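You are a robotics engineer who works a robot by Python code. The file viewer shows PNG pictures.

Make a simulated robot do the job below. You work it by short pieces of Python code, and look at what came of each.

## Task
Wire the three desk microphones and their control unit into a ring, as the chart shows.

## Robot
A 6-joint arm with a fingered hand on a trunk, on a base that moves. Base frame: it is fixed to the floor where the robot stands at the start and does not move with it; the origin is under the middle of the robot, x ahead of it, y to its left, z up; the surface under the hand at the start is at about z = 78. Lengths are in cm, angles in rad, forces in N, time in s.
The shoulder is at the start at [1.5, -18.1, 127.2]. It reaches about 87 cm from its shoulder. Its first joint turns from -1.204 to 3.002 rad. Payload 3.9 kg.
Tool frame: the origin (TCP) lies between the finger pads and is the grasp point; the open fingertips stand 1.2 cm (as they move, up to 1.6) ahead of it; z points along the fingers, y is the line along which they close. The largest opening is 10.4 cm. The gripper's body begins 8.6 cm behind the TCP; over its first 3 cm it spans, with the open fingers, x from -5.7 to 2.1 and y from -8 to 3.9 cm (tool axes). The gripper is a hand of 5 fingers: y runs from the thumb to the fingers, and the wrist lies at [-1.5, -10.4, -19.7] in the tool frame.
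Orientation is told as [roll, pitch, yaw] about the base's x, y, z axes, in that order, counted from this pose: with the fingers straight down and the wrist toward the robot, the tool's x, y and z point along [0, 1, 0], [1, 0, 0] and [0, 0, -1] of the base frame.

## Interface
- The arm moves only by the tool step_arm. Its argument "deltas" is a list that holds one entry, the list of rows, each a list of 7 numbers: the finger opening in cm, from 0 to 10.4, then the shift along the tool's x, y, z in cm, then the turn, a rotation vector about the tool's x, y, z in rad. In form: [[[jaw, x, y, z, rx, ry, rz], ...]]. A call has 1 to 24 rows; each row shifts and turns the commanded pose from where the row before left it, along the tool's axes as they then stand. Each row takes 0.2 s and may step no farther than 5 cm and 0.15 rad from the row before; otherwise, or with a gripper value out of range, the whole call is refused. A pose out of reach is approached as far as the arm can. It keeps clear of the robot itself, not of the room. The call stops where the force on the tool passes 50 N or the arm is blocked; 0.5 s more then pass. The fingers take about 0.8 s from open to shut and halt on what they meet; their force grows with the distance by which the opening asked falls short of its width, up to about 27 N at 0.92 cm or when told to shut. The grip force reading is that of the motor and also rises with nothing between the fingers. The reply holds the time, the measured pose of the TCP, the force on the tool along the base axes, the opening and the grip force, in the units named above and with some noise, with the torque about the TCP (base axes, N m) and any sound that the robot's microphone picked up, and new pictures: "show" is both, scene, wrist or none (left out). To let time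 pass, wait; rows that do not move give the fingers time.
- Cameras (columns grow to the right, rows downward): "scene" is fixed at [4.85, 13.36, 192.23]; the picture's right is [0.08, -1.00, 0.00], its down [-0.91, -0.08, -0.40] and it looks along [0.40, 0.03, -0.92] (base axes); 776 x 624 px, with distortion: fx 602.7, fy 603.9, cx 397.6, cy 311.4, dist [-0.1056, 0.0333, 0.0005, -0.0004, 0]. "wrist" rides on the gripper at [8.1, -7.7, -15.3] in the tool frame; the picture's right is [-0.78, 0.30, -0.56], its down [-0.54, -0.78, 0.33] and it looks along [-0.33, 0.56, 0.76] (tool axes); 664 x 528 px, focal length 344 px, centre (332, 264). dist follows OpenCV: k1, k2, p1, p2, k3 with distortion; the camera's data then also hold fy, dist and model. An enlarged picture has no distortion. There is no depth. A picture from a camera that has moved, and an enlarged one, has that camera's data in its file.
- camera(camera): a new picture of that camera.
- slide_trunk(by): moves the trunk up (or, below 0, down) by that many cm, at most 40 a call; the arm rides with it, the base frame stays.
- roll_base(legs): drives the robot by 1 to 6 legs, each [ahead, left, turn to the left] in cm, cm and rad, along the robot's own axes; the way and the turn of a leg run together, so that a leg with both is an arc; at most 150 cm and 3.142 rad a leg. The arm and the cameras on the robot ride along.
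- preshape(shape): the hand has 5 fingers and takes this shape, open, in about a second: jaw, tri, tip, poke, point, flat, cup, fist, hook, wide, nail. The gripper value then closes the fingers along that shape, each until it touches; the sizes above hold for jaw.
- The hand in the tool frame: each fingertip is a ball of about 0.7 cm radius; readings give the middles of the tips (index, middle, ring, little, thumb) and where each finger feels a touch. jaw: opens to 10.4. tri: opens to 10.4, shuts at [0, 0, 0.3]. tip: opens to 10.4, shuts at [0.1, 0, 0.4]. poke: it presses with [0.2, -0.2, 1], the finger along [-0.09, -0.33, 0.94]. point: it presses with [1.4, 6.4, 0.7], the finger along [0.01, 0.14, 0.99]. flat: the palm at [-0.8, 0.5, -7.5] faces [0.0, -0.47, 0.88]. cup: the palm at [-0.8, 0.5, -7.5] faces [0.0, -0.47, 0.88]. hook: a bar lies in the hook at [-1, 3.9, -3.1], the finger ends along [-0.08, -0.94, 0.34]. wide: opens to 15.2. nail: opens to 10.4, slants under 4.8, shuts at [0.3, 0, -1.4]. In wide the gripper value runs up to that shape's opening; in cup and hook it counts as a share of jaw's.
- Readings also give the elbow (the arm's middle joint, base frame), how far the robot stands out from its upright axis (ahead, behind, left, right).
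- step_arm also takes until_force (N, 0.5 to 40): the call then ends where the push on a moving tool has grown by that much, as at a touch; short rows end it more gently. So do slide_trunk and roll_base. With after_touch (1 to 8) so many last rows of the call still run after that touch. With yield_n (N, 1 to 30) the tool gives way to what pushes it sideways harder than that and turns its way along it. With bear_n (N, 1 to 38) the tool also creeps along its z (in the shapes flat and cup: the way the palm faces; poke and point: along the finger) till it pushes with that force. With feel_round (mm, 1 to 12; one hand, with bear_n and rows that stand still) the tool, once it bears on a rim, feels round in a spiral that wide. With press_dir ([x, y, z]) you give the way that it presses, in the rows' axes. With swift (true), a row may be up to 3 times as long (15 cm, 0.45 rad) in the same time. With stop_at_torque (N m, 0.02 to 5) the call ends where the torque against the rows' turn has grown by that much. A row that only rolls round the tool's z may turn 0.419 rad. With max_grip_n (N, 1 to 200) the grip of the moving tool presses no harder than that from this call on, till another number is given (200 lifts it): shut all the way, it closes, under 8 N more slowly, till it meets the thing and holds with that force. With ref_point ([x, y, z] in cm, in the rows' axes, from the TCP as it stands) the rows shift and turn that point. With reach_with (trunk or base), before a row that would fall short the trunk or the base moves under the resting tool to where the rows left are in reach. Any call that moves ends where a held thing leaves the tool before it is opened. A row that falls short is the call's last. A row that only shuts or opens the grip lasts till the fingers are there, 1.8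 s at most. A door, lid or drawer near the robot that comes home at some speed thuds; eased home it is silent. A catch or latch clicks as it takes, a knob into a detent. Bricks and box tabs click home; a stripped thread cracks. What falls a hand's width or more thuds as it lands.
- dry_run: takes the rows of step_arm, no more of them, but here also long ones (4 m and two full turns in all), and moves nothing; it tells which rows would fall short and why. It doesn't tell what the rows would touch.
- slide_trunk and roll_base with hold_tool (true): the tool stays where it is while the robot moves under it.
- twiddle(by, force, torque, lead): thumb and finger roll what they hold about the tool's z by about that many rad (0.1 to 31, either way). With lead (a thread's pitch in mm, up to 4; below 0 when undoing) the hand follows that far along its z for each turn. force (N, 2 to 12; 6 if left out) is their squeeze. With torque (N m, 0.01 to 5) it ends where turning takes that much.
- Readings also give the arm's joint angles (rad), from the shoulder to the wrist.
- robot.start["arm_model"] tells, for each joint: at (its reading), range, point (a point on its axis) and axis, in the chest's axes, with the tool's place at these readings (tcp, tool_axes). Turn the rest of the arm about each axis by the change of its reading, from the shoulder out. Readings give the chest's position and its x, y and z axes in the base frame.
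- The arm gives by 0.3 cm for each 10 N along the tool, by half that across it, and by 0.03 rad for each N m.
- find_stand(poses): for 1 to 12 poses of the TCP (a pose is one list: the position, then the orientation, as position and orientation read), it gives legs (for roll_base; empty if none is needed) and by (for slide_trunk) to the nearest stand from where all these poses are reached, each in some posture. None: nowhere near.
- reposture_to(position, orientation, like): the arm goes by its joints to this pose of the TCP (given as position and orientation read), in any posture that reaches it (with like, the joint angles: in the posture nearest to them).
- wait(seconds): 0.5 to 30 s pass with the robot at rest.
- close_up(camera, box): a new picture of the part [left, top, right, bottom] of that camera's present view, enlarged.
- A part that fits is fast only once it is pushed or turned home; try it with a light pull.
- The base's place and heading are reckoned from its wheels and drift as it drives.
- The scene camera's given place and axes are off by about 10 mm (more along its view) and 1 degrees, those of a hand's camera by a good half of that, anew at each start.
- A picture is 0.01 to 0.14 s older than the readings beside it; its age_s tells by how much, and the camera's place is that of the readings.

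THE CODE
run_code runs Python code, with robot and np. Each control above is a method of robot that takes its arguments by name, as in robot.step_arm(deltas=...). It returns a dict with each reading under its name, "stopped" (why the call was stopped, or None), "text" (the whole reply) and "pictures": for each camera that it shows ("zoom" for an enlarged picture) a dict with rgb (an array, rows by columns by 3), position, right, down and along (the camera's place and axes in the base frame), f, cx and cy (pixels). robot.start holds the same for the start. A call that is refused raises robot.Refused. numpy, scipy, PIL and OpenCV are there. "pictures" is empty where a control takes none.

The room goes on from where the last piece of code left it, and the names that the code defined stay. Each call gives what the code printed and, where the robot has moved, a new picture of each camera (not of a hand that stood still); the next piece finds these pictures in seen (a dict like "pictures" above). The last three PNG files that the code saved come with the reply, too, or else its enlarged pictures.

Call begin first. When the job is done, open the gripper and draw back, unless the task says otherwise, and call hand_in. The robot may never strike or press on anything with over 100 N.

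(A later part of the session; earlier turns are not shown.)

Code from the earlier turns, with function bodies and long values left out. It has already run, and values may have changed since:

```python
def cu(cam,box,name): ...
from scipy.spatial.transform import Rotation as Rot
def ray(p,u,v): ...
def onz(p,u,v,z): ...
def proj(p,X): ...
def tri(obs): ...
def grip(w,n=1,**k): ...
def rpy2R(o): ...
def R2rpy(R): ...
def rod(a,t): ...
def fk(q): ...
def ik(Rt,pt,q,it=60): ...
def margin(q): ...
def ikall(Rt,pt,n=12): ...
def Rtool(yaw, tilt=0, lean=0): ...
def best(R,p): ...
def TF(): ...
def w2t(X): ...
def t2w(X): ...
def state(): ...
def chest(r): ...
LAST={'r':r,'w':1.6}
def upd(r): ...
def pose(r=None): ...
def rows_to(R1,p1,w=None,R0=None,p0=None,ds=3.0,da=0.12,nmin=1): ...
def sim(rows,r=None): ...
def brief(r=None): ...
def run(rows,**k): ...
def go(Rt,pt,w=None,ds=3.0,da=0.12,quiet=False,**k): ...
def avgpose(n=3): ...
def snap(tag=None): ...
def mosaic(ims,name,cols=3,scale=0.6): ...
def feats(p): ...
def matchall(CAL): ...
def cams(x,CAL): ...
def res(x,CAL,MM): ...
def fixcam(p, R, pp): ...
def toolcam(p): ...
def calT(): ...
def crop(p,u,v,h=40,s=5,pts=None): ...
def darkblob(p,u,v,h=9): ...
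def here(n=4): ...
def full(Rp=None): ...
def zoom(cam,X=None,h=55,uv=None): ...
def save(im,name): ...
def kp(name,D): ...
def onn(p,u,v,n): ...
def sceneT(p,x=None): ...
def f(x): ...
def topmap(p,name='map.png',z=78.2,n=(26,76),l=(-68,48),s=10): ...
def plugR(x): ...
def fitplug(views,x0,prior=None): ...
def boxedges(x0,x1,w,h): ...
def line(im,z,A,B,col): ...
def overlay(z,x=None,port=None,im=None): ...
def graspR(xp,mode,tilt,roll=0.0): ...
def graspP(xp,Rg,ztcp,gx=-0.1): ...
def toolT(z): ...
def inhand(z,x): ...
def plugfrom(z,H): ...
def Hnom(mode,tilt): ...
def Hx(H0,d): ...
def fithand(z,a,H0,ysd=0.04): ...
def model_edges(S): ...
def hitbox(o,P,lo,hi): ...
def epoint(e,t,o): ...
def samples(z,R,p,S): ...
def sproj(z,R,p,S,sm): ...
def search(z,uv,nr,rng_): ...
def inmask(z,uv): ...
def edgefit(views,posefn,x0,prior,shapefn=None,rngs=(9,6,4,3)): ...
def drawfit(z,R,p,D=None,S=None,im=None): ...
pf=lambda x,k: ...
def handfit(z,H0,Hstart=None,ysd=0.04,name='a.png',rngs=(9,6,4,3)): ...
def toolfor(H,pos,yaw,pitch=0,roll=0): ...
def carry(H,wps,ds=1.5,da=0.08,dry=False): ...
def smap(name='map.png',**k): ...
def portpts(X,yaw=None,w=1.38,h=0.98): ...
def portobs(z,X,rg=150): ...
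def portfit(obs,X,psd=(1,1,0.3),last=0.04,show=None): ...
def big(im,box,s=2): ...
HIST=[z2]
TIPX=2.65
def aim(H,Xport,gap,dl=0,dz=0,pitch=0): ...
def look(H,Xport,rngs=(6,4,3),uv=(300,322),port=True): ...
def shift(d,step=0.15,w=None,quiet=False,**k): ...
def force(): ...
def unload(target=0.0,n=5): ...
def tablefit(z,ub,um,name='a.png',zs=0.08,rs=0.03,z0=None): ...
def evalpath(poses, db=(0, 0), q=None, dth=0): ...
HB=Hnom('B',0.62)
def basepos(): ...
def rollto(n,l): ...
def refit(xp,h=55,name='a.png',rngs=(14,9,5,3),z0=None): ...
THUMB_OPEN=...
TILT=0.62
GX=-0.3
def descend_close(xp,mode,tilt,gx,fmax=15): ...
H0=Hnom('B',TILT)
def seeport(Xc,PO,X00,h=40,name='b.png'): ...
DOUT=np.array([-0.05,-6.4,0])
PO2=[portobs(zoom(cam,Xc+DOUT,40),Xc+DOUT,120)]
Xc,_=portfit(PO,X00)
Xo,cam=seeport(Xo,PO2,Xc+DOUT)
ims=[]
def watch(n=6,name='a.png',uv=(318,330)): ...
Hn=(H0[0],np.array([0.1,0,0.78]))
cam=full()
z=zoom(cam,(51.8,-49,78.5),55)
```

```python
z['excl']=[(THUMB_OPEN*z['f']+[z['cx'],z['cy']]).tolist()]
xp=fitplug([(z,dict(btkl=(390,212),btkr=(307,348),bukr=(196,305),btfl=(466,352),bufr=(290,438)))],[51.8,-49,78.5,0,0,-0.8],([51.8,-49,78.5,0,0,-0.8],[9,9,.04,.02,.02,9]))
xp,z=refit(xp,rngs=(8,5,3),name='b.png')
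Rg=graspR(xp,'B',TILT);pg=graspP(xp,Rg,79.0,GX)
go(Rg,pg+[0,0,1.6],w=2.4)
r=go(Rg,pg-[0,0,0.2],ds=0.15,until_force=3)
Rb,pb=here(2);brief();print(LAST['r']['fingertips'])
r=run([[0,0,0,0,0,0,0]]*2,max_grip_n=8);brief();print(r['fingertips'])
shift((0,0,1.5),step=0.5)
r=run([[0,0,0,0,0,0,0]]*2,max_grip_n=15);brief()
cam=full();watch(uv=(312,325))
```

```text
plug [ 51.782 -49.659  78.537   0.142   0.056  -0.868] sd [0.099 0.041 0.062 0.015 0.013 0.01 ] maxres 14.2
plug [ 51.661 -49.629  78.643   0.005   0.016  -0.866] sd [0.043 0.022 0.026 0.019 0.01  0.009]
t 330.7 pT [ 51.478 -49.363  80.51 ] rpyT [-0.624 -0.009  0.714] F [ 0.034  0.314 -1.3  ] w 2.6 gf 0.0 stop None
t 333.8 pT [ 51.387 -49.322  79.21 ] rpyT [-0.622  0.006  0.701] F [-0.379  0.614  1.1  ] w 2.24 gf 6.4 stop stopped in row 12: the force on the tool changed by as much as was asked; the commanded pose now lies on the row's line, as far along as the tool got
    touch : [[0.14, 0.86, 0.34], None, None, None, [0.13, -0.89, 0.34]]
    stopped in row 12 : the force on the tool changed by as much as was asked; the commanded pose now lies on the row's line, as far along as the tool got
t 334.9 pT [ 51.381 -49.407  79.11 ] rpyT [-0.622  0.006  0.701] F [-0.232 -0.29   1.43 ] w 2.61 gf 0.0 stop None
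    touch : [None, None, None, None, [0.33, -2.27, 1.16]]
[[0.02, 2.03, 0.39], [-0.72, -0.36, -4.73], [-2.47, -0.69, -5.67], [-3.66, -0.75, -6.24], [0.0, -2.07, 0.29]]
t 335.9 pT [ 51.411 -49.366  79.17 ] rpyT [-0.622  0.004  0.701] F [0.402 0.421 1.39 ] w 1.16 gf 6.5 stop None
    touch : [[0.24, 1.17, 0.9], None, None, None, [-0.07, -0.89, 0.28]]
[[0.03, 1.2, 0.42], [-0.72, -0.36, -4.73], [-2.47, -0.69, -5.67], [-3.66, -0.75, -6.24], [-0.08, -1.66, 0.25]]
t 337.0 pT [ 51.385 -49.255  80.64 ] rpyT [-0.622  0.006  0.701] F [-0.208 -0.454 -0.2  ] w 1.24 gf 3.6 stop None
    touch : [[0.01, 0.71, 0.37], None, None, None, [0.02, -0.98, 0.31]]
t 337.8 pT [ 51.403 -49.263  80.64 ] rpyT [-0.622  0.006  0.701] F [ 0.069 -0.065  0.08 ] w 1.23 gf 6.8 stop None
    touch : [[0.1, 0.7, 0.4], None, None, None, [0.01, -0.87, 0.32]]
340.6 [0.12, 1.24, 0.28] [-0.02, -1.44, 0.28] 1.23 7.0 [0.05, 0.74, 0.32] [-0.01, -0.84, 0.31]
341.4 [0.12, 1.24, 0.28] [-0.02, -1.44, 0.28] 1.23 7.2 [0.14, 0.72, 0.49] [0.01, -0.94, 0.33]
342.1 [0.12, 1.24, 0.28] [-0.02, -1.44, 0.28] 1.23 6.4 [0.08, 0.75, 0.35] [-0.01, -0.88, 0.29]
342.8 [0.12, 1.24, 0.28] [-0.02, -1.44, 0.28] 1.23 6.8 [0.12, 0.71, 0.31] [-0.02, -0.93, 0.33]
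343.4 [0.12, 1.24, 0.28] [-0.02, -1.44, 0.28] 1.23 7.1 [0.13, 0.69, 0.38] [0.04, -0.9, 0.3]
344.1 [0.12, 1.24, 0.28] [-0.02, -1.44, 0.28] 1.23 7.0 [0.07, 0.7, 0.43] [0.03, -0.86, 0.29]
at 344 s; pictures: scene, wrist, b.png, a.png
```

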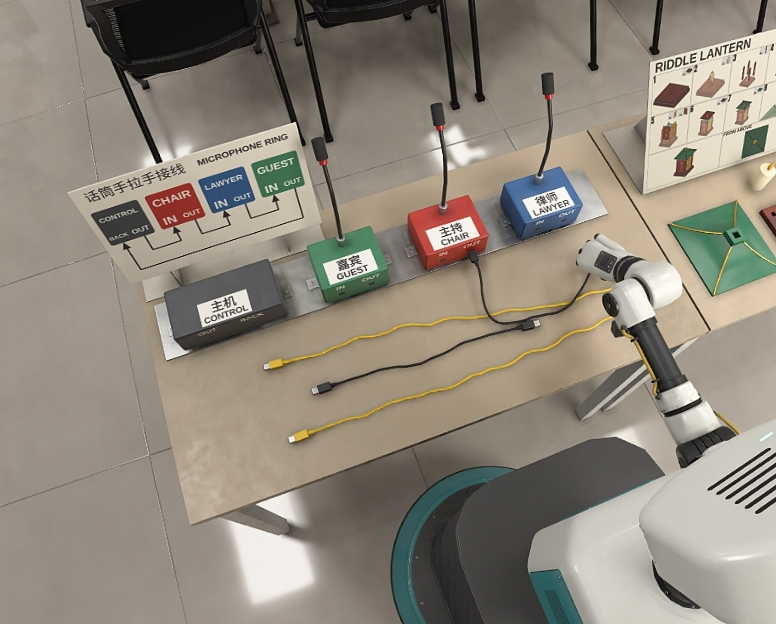

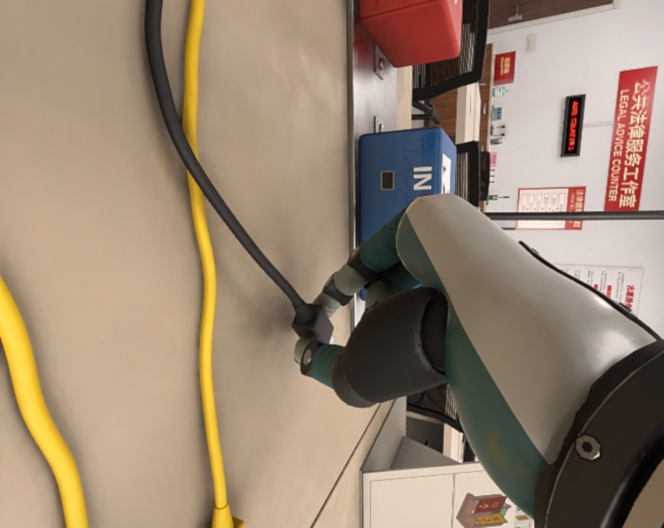

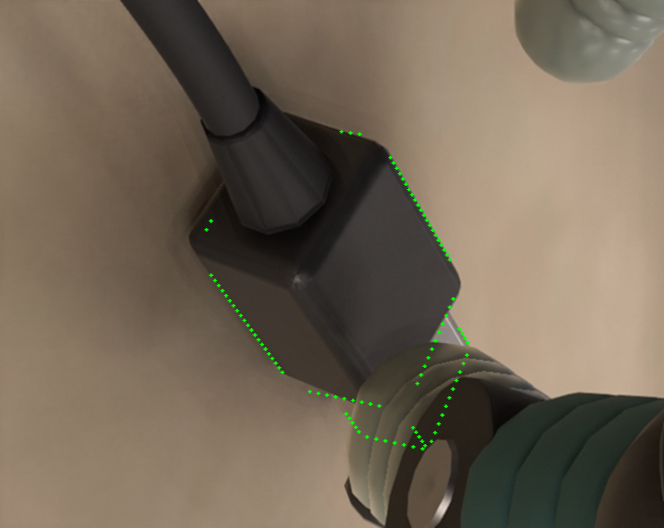

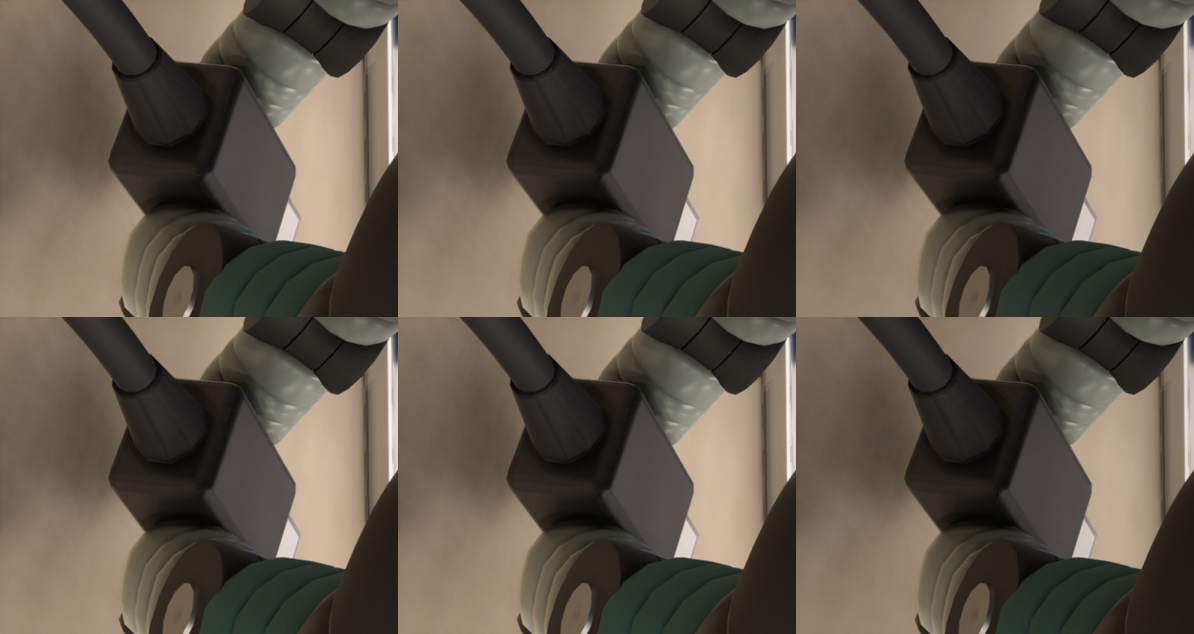

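```python
r=run([[0,0,0,0,0,0,0]]*2,max_grip_n=27);brief()
cam=full();z=zoom(cam,uv=(314,328),h=45);H=handfit(z,H0,(H0[0],np.array([0.2,-0.08,0.68])),rngs=(14,9,5,3),ysd=0.06,name='b.png');print(H[1])
carry(H,[(52,-47,81.5,-0.4),(55,-43,81.3,0),aim(H,Xc,2.0)],ds=1,da=0.06)
Xo,cam=seeport(Xo,PO2,Xc+DOUT,name=None)
z=zoom(cam,uv=(314,328),h=45);H=handfit(z,H0,H,rngs=(10,6,3),ysd=0.06,name=None);xp=plugfrom(z,H);print(H[1],xp,LAST['r']['fingertips'])
save(overlay(z,port=Xc,im=drawfit(z,plugR(xp),xp[:3])),'a.png')
```

```text
t 344.8 pT [ 51.403 -49.263  80.63 ] rpyT [-0.622  0.006  0.701] F [-0.125  0.112 -0.15 ] w 1.03 gf 12.1 stop None
    touch : [[0.12, 0.8, 0.4], None, None, None, [0.04, -0.81, 0.3]]
inhand d [-0.133 -0.028  0.021 -0.07   0.029  0.044] sd [0.039 0.021 0.022 0.013 0.005 0.006] tip [-1.891  0.09   2.137]
[ 0.219 -0.028  0.538]
sim (True, 0.75, 0.08, array([ 0.38,  0.39,  0.  ,  1.37,  1.15, -1.21, -1.88])) 19
t 351.4 pT [ 57.908 -41.124  81.76 ] rpyT [-0.645 -0.074  1.522] F [-0.936 -0.121  0.5  ] w 1.1 gf 12.5 stop None
    touch : [[0.13, 0.74, 0.42], None, None, None, [-0.04, -0.82, 0.26]]
port [ 62.585 -47.595  81.134] sd [0.047 0.036 0.036] view offs [-0.03  0.06 -0.05  0.01 -0.07  0.06  0.02  0.   -0.  ] res 0.4
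inhand d [-0.04   0.019  0.003 -0.062  0.003  0.013] sd [0.042 0.022 0.024 0.014 0.005 0.005] tip [-1.999  0.054  2.153]
[0.153 0.019 0.607] [ 58.131 -41.105  81.166   0.012  -0.023  -0.037] [[0.15, 1.14, 0.39], [-0.82, -0.17, -5.81], [-2.46, -0.36, -6.55], [-3.64, -0.55, -6.96], [-0.02, -1.27, 0.16]]
at 354 s; pictures: scene, wrist, b.png, a.png
```

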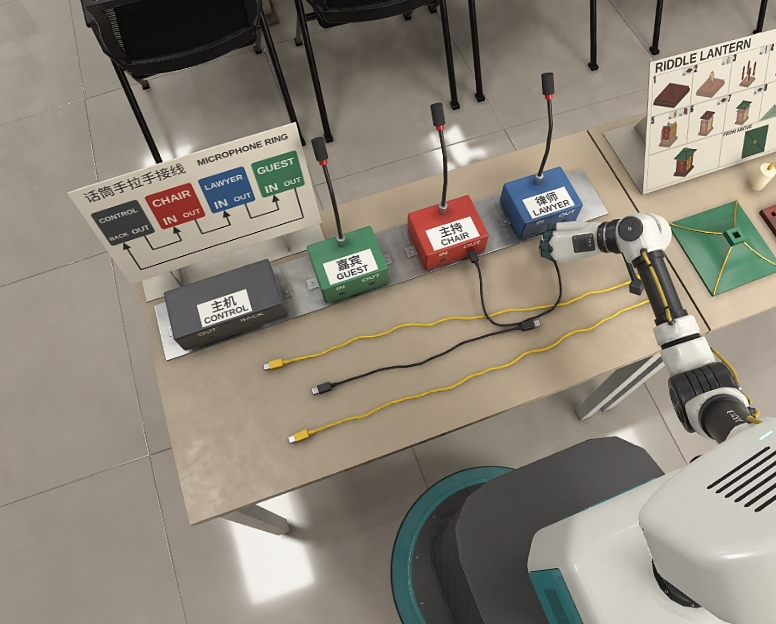

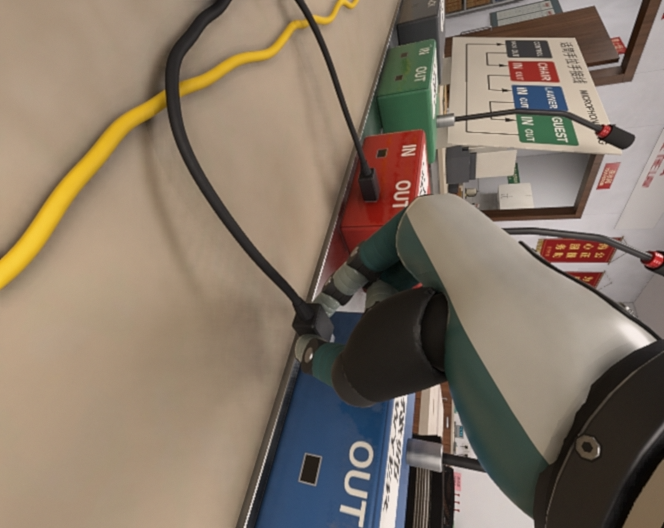

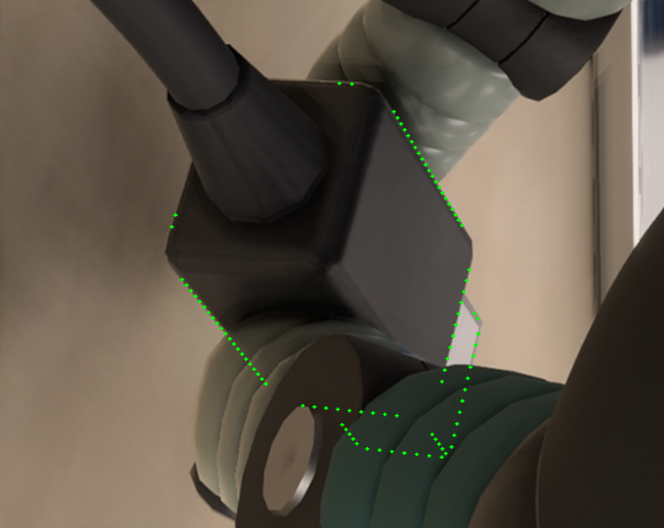

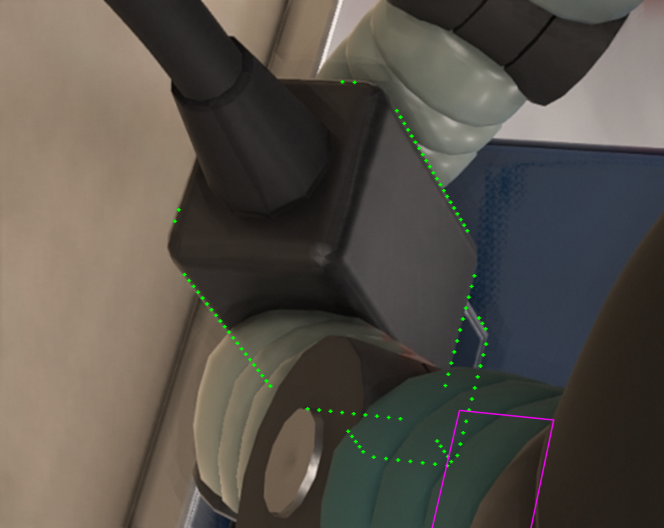

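```python
def lookB(H,Xref,dref,rngs=(8,5,3),show=True):
    cam=full();zr=zoom(cam,Xref,45);o=portobs(zr,Xref,60);Xl=portfit([o],Xref,psd=(0.05,0.08,0.08),last=0.001)[0]
    z=zoom(cam,uv=(314,328),h=45);HIST.append(z);Hn=handfit(z,H0,H,rngs=rngs,ysd=0.05,name=None);xp=plugfrom(z,Hn)
    tip=xp[:3]+plugR(xp)[:,0]*TIPX;Xt=Xl-dref;print('plug',xp,'tip-port',tip-Xt)
    save(overlay(z,port=Xt,im=drawfit(z,plugR(xp),xp[:3])),'a.png');save(overlay(zr,port=Xl),'b.png');return Hn,z,tip-Xt
Xc=Xo-DOUT;print(Xc)
carry(H,[aim(H,Xc,0.7)],ds=0.5,da=0.03)
H,z,err=lookB(H,Xo,DOUT)
```

```text
[ 62.635 -41.195  81.134]
sim (True, 0.74, 0.03, array([ 0.46,  0.37,  0.  ,  1.27,  1.13, -1.26, -1.92])) 3
t 354.8 pT [ 59.021 -41.216  81.69 ] rpyT [-0.62  -0.059  1.543] F [-0.386  0.837  0.4  ] w 1.1 gf 12.3 stop None
    touch : [[0.07, 0.77, 0.39], None, None, None, [-0.05, -0.83, 0.37]]
port [ 62.587 -47.582  81.162] sd [0.037 0.004 0.016] view offs [0. 0. 0.] res 0.4
inhand d [-0.112 -0.007 -0.014 -0.098  0.004 -0.05 ] sd [0.057 0.037 0.044 0.04  0.009 0.011] tip [-1.926 -0.14   2.125]
plug [ 59.183 -41.228  81.093  -0.04    0.006  -0.077] tip-port [-0.812 -0.249 -0.084]
at 357 s; pictures: scene, wrist, a.png, b.png
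```

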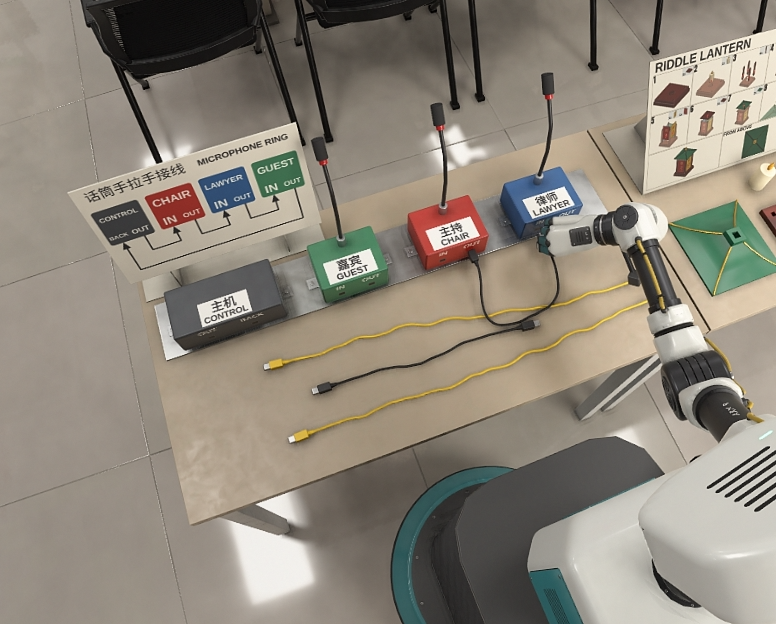

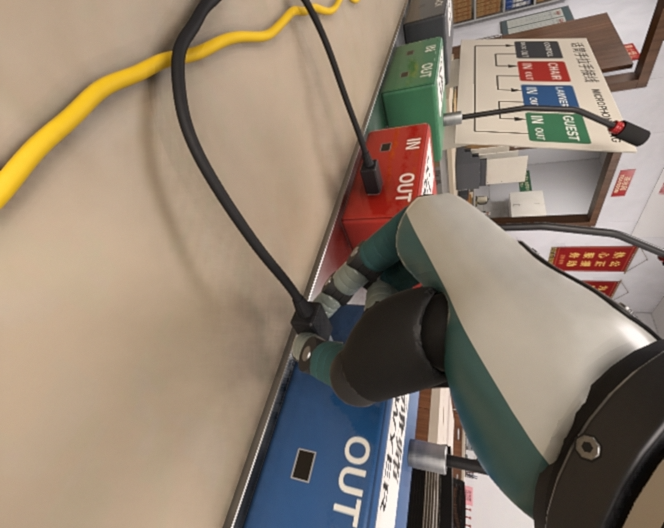

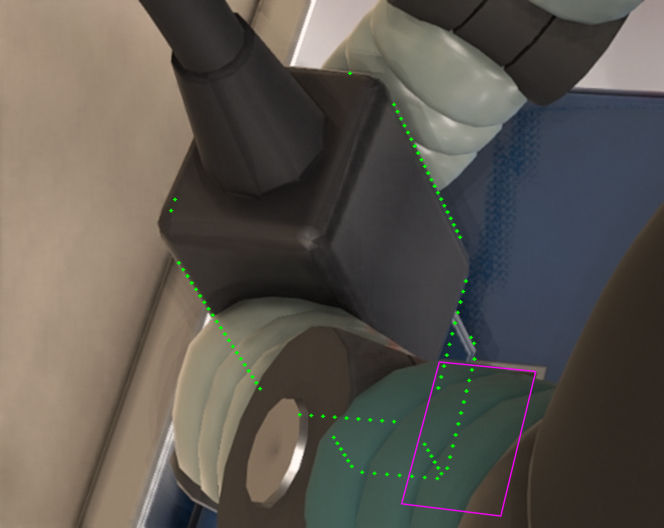

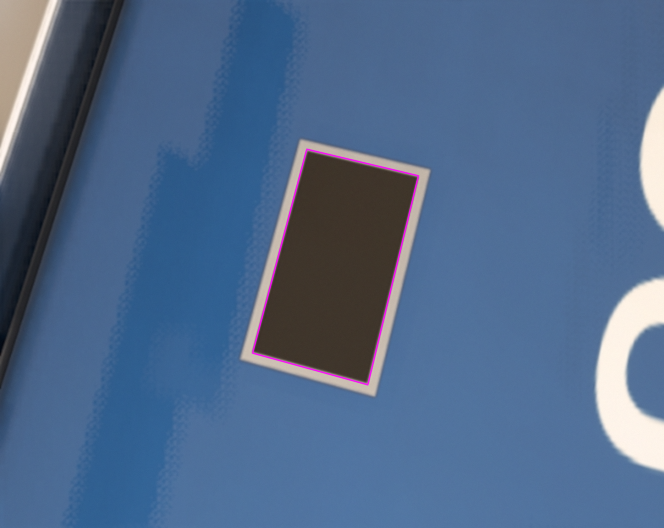

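```python
cam=full();watch(uv=(314,328))
```

```text
359.6 [0.15, 1.14, 0.39] [0.06, -1.39, 0.21] 1.08 12.3 [0.12, 0.81, 0.4] [0.07, -0.95, 0.29]
360.3 [0.15, 1.14, 0.39] [0.05, -1.41, 0.21] 1.08 12.0 [0.08, 0.79, 0.37] [-0.06, -0.82, 0.3]
361.4 [0.15, 1.14, 0.39] [0.05, -1.41, 0.21] 1.08 12.4 [0.13, 0.77, 0.32] [-0.01, -0.88, 0.3]
362.1 [0.15, 1.14, 0.39] [0.05, -1.41, 0.21] 1.08 12.3 [0.16, 0.83, 0.34] [0.16, -0.84, 0.31]
362.8 [0.15, 1.14, 0.39] [0.05, -1.41, 0.21] 1.08 12.0 [0.06, 0.87, 0.42] [0.18, -0.73, 0.36]
363.5 [0.15, 1.14, 0.39] [0.05, -1.41, 0.21] 1.08 12.6 [0.13, 0.84, 0.49] [0.15, -0.83, 0.29]
at 363 s; pictures: scene, wrist, a.png
```

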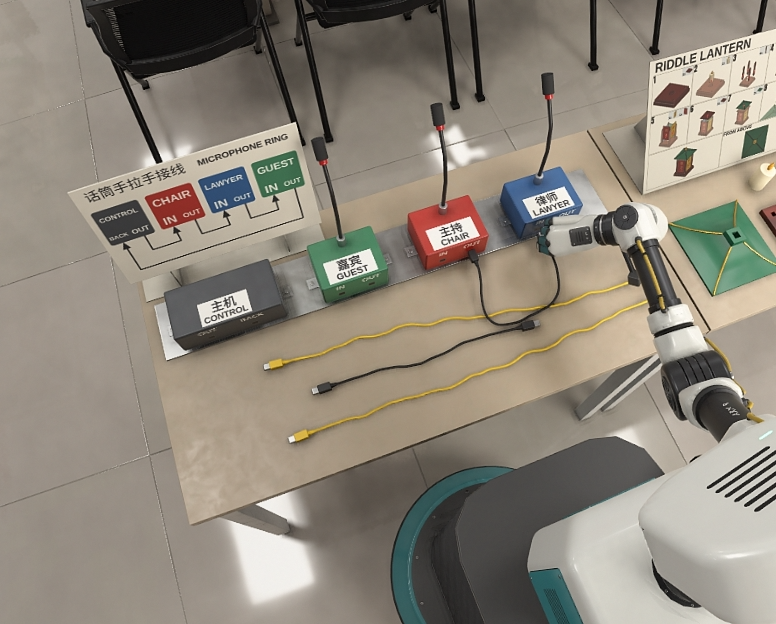

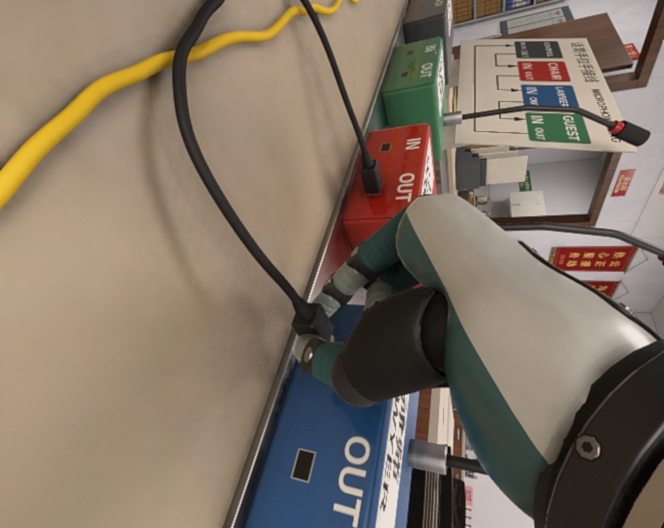

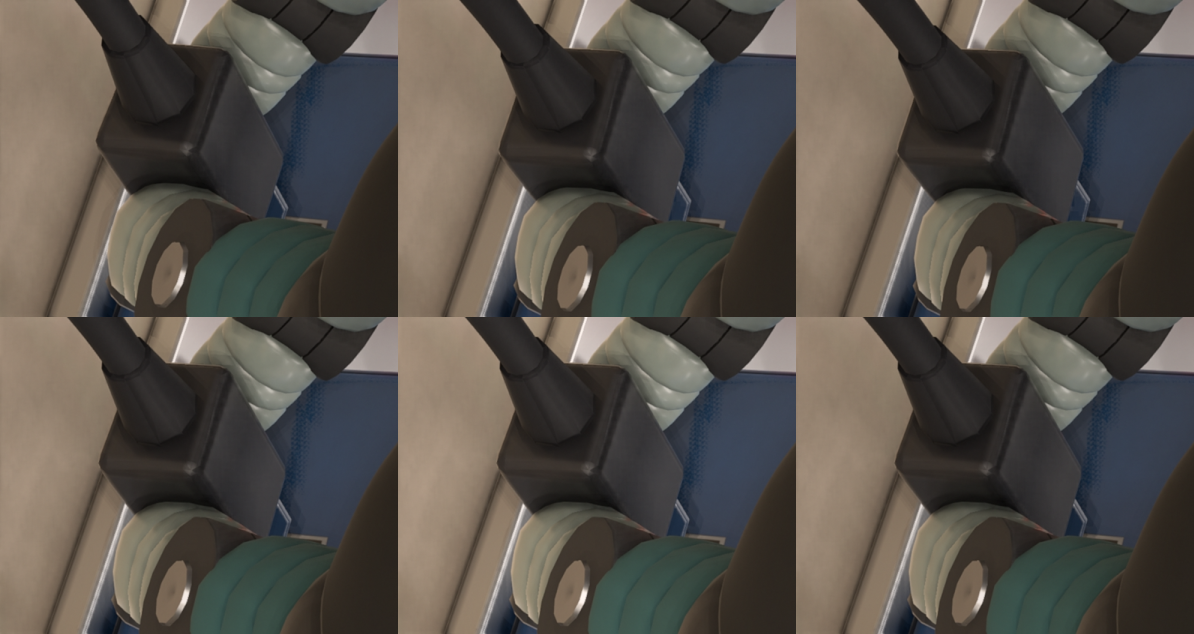

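```python
Hs=(H0[0]@Rot.from_euler('xyz',[-0.06,0.003,0.0]).as_matrix(),np.array([0.16,0.0,0.6]))
H,z,err=lookB(Hs,Xo,DOUT)
shift((0.2,-err[1],-err[2]))
r=shift((-err[0]+0.35,-0.008,0),step=0.1,until_force=5)
print(force())
H1,z,err=lookB(H,Xo,DOUT)
```

```text
port [ 62.587 -47.585  81.169] sd [0.038 0.004 0.016] view offs [0. 0. 0.] res 0.4
inhand d [-0.033  0.022 -0.023 -0.057 -0.001  0.002] sd [0.04  0.021 0.023 0.014 0.006 0.006] tip [-1.995  0.027  2.169]
plug [ 59.263 -41.201  81.094   0.001  -0.002  -0.025] tip-port [-0.725 -0.082 -0.07 ]
t 366.8 pT [ 59.13  -41.123  81.87 ] rpyT [-0.619 -0.058  1.542] F [-0.197  0.53  -0.2  ] w 1.08 gf 12.2 stop None
    touch : [[0.12, 0.83, 0.43], None, None, None, [0.1, -0.85, 0.35]]
t 369.7 pT [ 60.277 -41.165  81.83 ] rpyT [-0.618 -0.058  1.544] F [-0.405  0.076 -0.3  ] w 1.09 gf 12.3 stop None
    touch : [[0.1, 0.85, 0.38], None, None, None, [0.07, -0.77, 0.23]]
[-0.449 -0.476 -0.43 ]
port [ 62.597 -47.618  81.155] sd [0.036 0.004 0.017] view offs [ 0. -0.  0.] res 0.39
inhand d [-0.188  0.015  0.018 -0.093  0.034 -0.006] sd [0.048 0.026 0.028 0.016 0.006 0.007] tip [-1.839 -0.002  2.12 ]
plug [ 60.353 -41.106  81.264  -0.034   0.033  -0.032] tip-port [0.353 0.029 0.021]
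at 373 s; pictures: scene, wrist, a.png, b.png
```

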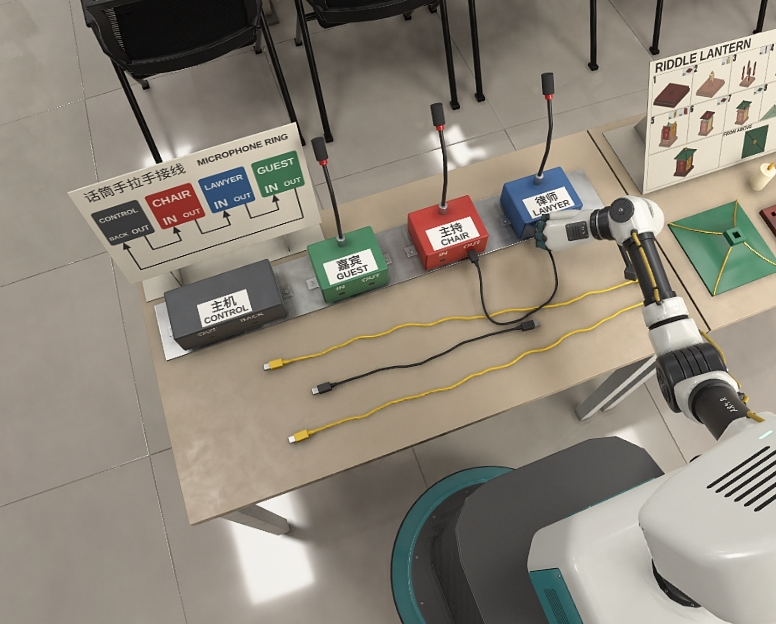

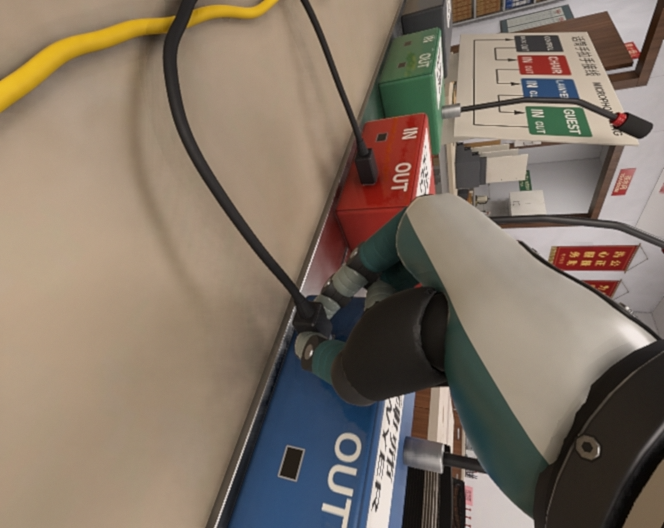

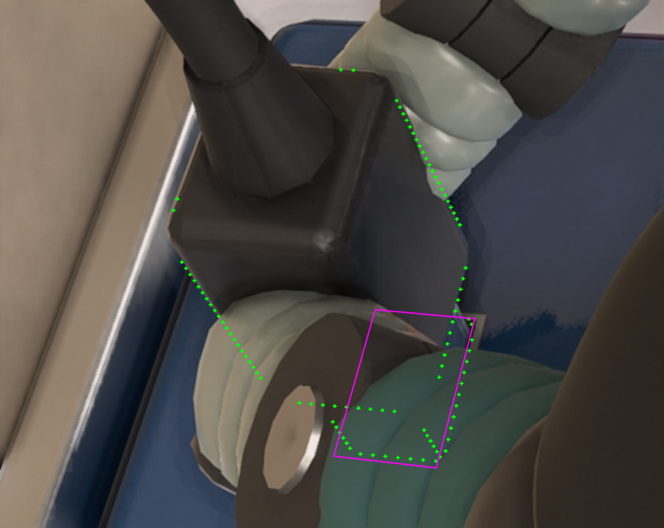

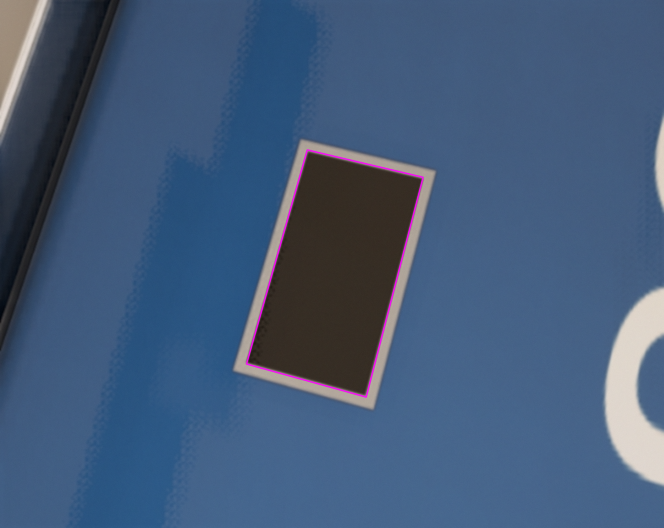

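```python
def push(n,stepd=0.2,fmax=20,lat=True):
    for i in range(n):
        r=shift((stepd,-0.002,0),step=0.1,until_force=10,quiet=True);heard=r.get('heard');st=r['stopped']
        F=force();r=LAST['r'];heard=heard or r.get('heard')
        print('  p',w2t(r['position']).round(2),'F',F.round(1),'gf',r['gripper_force'],'w',r['gripper_width'],r['fingertips'][0],r['fingertips'][4],[i for i,t in enumerate(r.get('touch',[])) if t],heard,'STOP' if st else '')
        if heard: return heard
        if -F[0]>fmax: return 'fmax'
        if lat and np.abs(F[1:]).max()>1.5: shift((0,np.clip(F[1]/60,-.08,.08),np.clip(F[2]/60,-.08,.08)),quiet=True)
print(push(4,fmax=7))
H1,z,err=lookB(H1,Xo,DOUT)
```

```text
p [ 60.24 -41.22  81.85] F [-1.8  0.  -0.7] gf 12.2 w 1.07 [0.07, 0.95, 0.34] [0.14, -1.17, 0.23] [0, 4] None 
  p [ 60.48 -41.08  81.75] F [-3.4  0.3 -0.2] gf 27.3 w 0.87 [0.07, 0.95, 0.34] [0.11, -1.13, 0.22] [0, 4] None 
  p [ 60.73 -41.15  81.76] F [-2.9  0.8  0. ] gf 26.5 w 0.87 [0.07, 0.95, 0.34] [0.15, -1.09, 0.23] [0, 4] None 
  p [ 60.75 -41.27  81.75] F [-5.   0.8 -0.2] gf 27.3 w 0.87 [0.07, 0.95, 0.34] [0.1, -1.04, 0.19] [0, 4] None 
None
port [ 62.55  -47.675  81.13 ] sd [0.039 0.004 0.019] view offs [-0. -0. -0.] res 0.39
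inhand d [-0.303  0.051  0.063 -0.095  0.024 -0.008] sd [0.045 0.024 0.026 0.014 0.007 0.008] tip [-1.787  0.03   1.996]
plug [ 60.714 -41.189  81.231  -0.036   0.025  -0.032] tip-port [0.762 0.001 0.034]
at 381 s; pictures: scene, wrist, a.png, b.png
```

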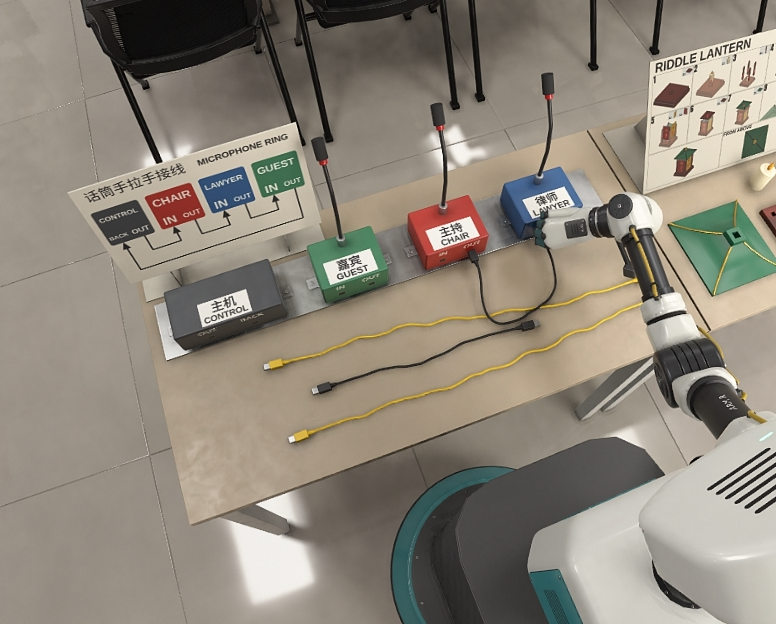

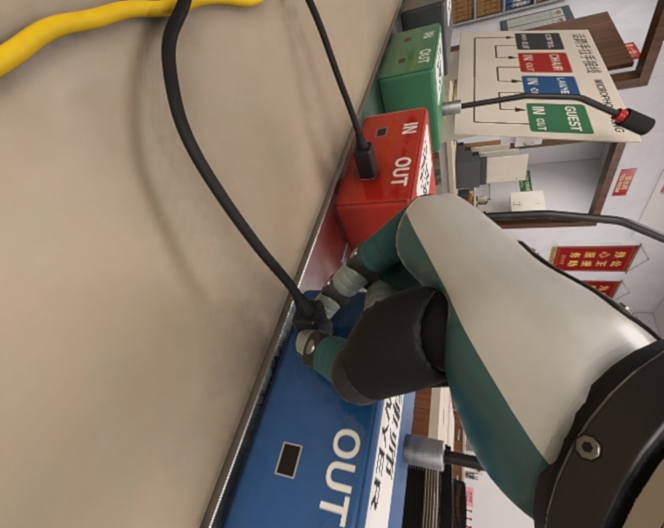

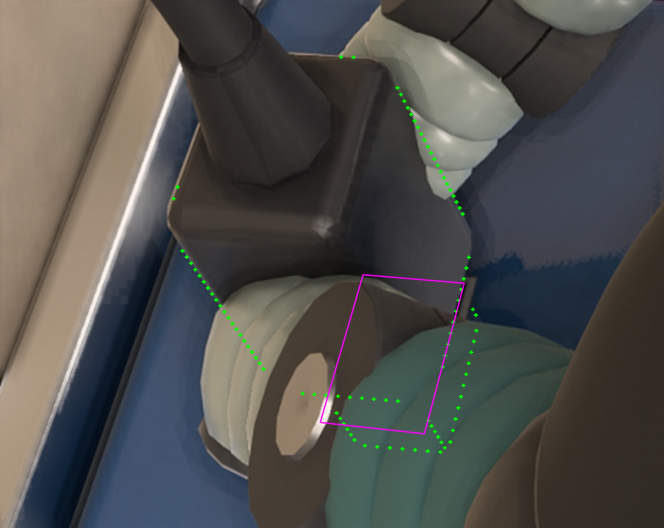

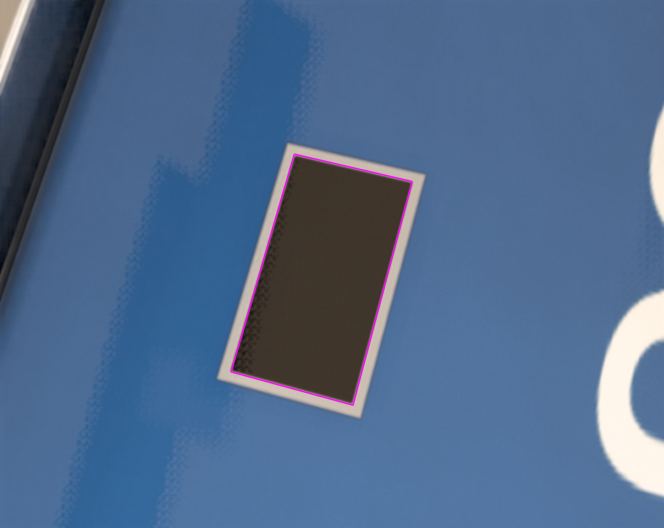

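```python
print(push(8,fmax=19))
H1,z,err=lookB(H1,Xo,DOUT);brief()
```

```text
p [ 60.82 -41.21  81.72] F [-6.8  0.8  0.1] gf 26.7 w 0.87 [0.07, 0.95, 0.34] [0.1, -1.03, 0.22] [0, 4] None 
  p [ 60.92 -41.12  81.77] F [-8.7  1.1  0.5] gf 27.3 w 0.88 [0.07, 0.95, 0.34] [0.1, -1.03, 0.22] [0, 4] None 
  p [ 61.08 -41.16  81.66] F [-10.4   1.    0.8] gf 27.1 w 0.88 [0.07, 0.95, 0.34] [0.1, -0.99, 0.2] [0, 4] None 
  p [ 61.39 -41.2   81.64] F [-9.   0.6  0.3] gf 27.6 w 0.87 [0.07, 0.95, 0.34] [0.09, -1.06, 0.19] [0, 4] snap 
snap
port [ 62.589 -47.614  81.088] sd [0.034 0.004 0.017] view offs [ 0. -0. -0.] res 0.44
inhand d [-0.269  0.114  0.01  -0.096 -0.011 -0.034] sd [0.063 0.031 0.035 0.025 0.009 0.009] tip [-1.836  0.024  1.984]
plug [ 61.399 -41.059  81.071  -0.039  -0.005  -0.059] tip-port [ 1.406 -0.002 -0.004]
t 390.0 pT [ 61.401 -41.208  81.64 ] rpyT [-0.616 -0.058  1.546] F [-8.644  0.752  0.42 ] w 0.87 gf 27.1 stop None
    touch : [[0.07, 0.91, 0.3], None, None, None, [0.13, -0.71, 0.22]]
at 390 s; pictures: scene, wrist, a.png, b.png
```

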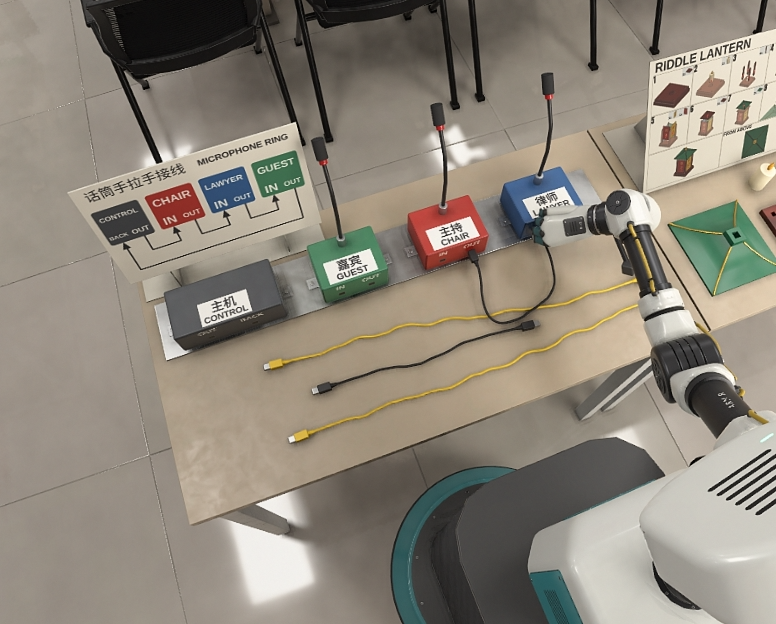

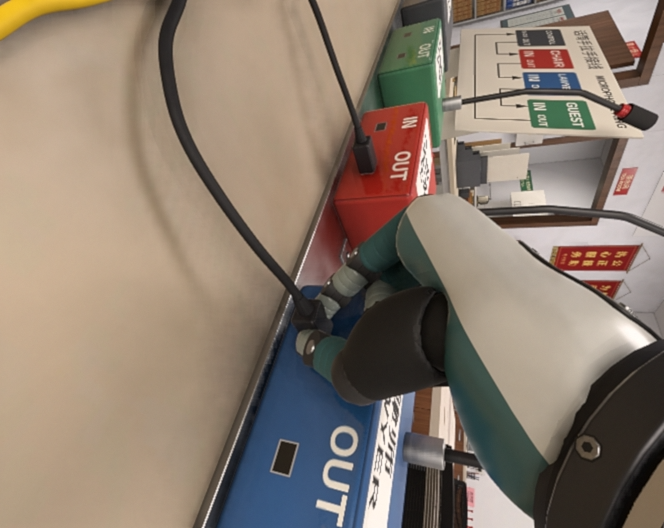

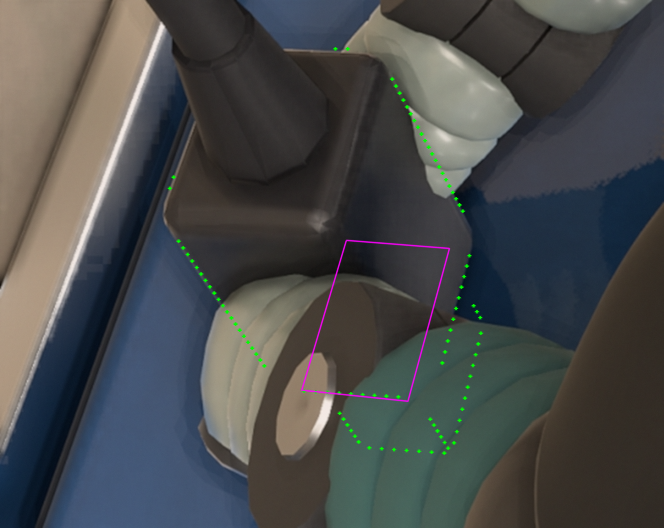

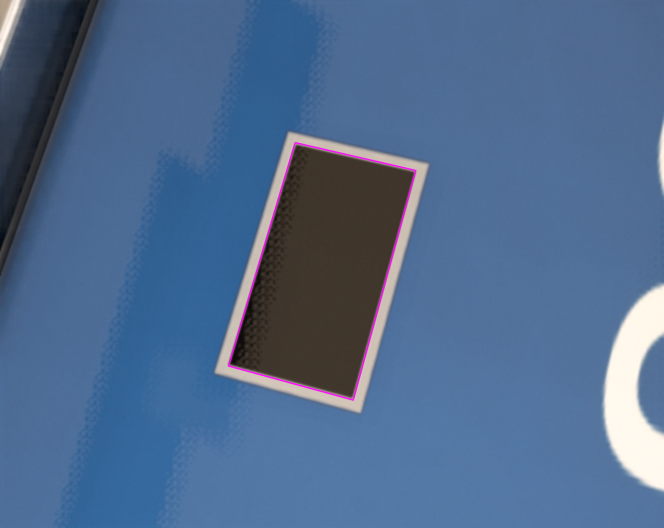

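```python
def release(pull=3.0):
    p0=w2t(LAST['r']['position'])
    unload(pull,6);print('pull test: moved',(w2t(LAST['r']['position'])-p0).round(2));unload(0.0,3)
    run([[1.8,0,0,0,0,0,0],[2.4,0,0,0,0,0,0],[3.0,0,0,0,0,0,0]],max_grip_n=15);brief()
    shift((-1.2,0,1.8),step=0.5,quiet=True);shift((-4,0,5),step=1.5)
release()
go(Rtool(0.8,-0.3),(52,-50,89))
cam=full();z=zoom(cam,Xc-[1,0,0],h=55);save(z,'b.png')
go(Rtool(0.1,-0.45),(46,-60,85))
cam=full();z=zoom(cam,(45.2,-58.5,78.5),h=60);save(z,'a.png');smap()
```

```text
F [-8.8  0.5  0.2]
  F [-4.1 -0.1  0.3]
  F [ 0.2 -0.1 -0.8]
  F [ 1.6  0.2 -0.3]
  F [ 3.5  0.7 -1.8]
  F [ 2.5  1.1 -0.7]
pull test: moved [-0.21 -0.03 -0.09]
  F [ 2.9  0.8 -0.8]
  F [ 2.8  0.4 -0.2]
  F [0.  0.8 2.3]
t 404.3 pT [ 61.145 -41.046  81.64 ] rpyT [-0.618 -0.061  1.543] F [0.119 0.187 0.34 ] w 2.66 gf 0.1 stop None
t 407.2 pT [ 56.015 -40.982  88.38 ] rpyT [-0.619 -0.057  1.542] F [-0.118 -0.496 -0.8  ] w 2.66 gf 0.1 stop None
t 409.1 pT [ 51.997 -50.151  89.03 ] rpyT [-0.3   -0.005  0.804] F [ 0.39   0.371 -0.9  ] w 2.66 gf 0.1 stop None
t 413.7 pT [ 46.095 -60.141  84.8  ] rpyT [-0.446  0.006  0.097] F [ 0.47  -0.655 -0.4  ] w 2.66 gf 0.0 stop None
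at 416 s; pictures: scene, wrist, b.png, a.png, map.png
```

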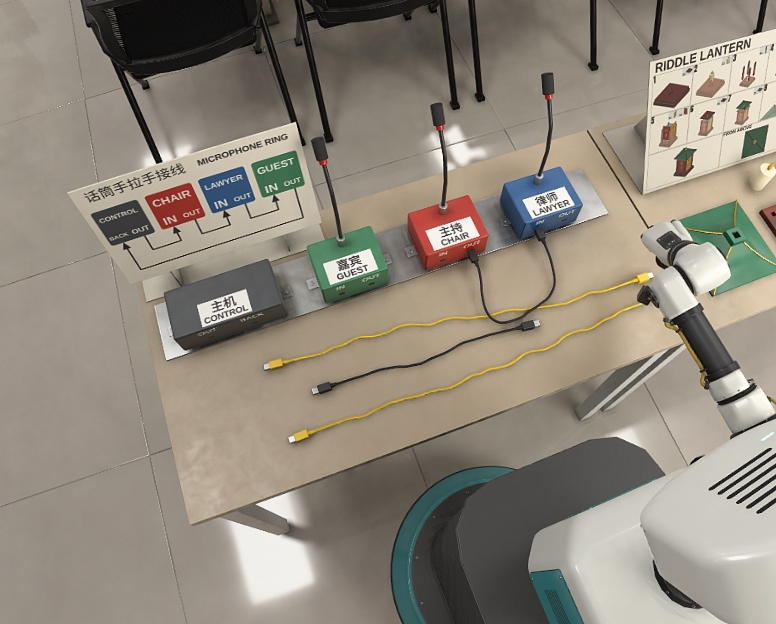

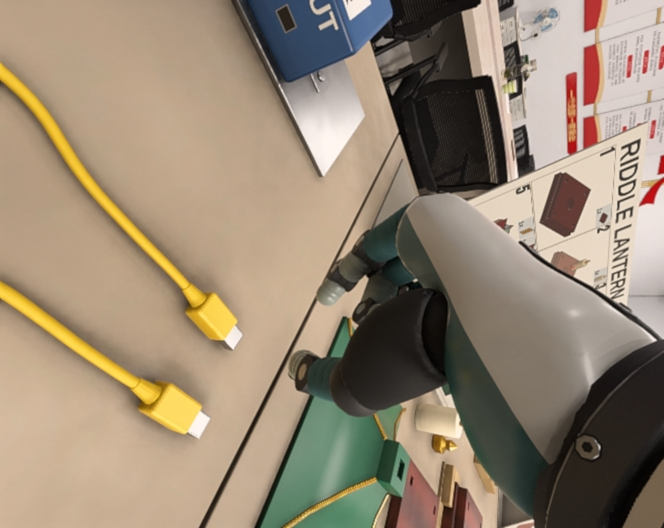

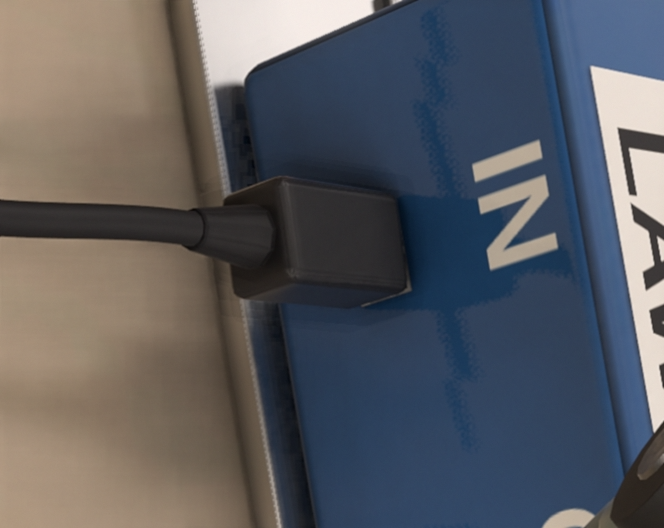

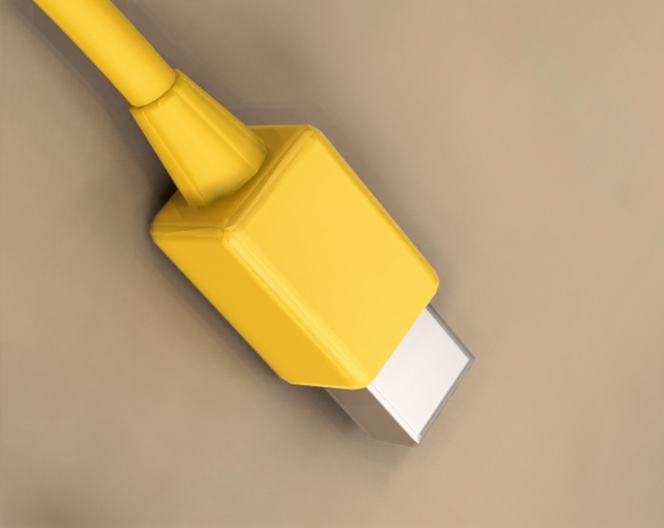

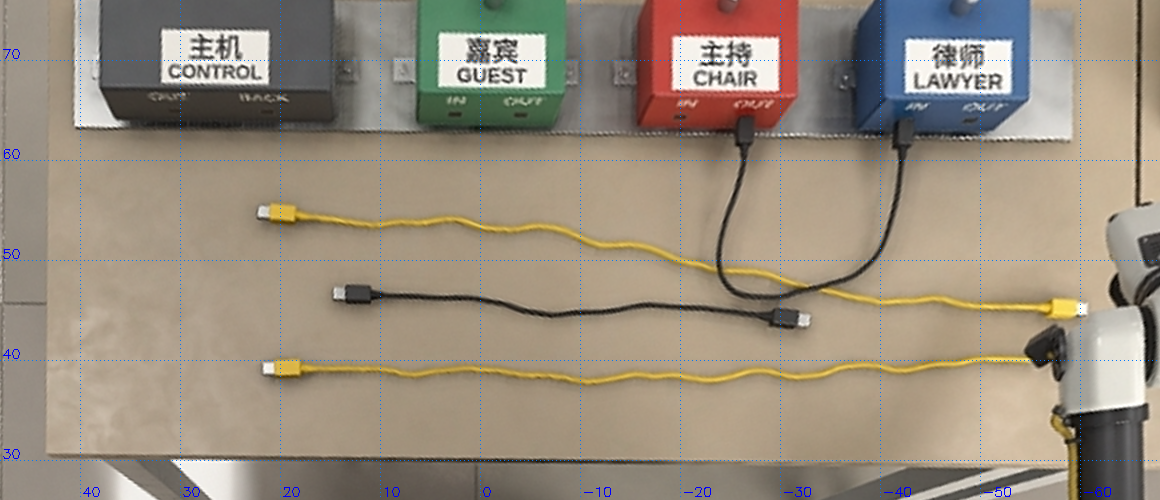

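```python
xp=tablefit(z,(335,255),(420,375),'b.png')
Rg=graspR(xp,'B',TILT);pg=graspP(xp,Rg,79.0,GX)
print(evalpath([(Rg,pg),toolfor(HB,(50,-52,82),-0.6),toolfor(HB,(55,-47.6,82),0),toolfor(HB,(62,-47.6,81.1),0)]))
go(Rg,pg+[0,0,4.5],w=2.7)
go(Rg,pg+[0,0,2.2])
xp,z=refit(xp)
```

```text
plug [ 44.931 -58.057  78.604   0.002   0.077  -1.597] sd [0.019 0.031 0.042 0.01  0.007 0.005]
([0.7, 0.72, 0.73, 0.7], array([ 0.7 ,  0.42,  0.  ,  0.86,  1.14, -1.29, -2.18]))
t 416.7 pT [ 44.797 -57.719  83.61 ] rpyT [-0.622  0.001 -0.028] F [ 0.28  -0.349 -0.1  ] w 2.45 gf 0.0 stop None
t 417.3 pT [ 44.968 -57.489  81.19 ] rpyT [-0.622  0.001 -0.028] F [-0.481 -0.329  0.3  ] w 2.45 gf 0.1 stop None
plug [ 44.94  -58.133  78.604  -0.001  -0.013  -1.638] sd [0.015 0.035 0.022 0.011 0.007 0.005]
at 419 s; pictures: scene, wrist, b.png, a.png
```

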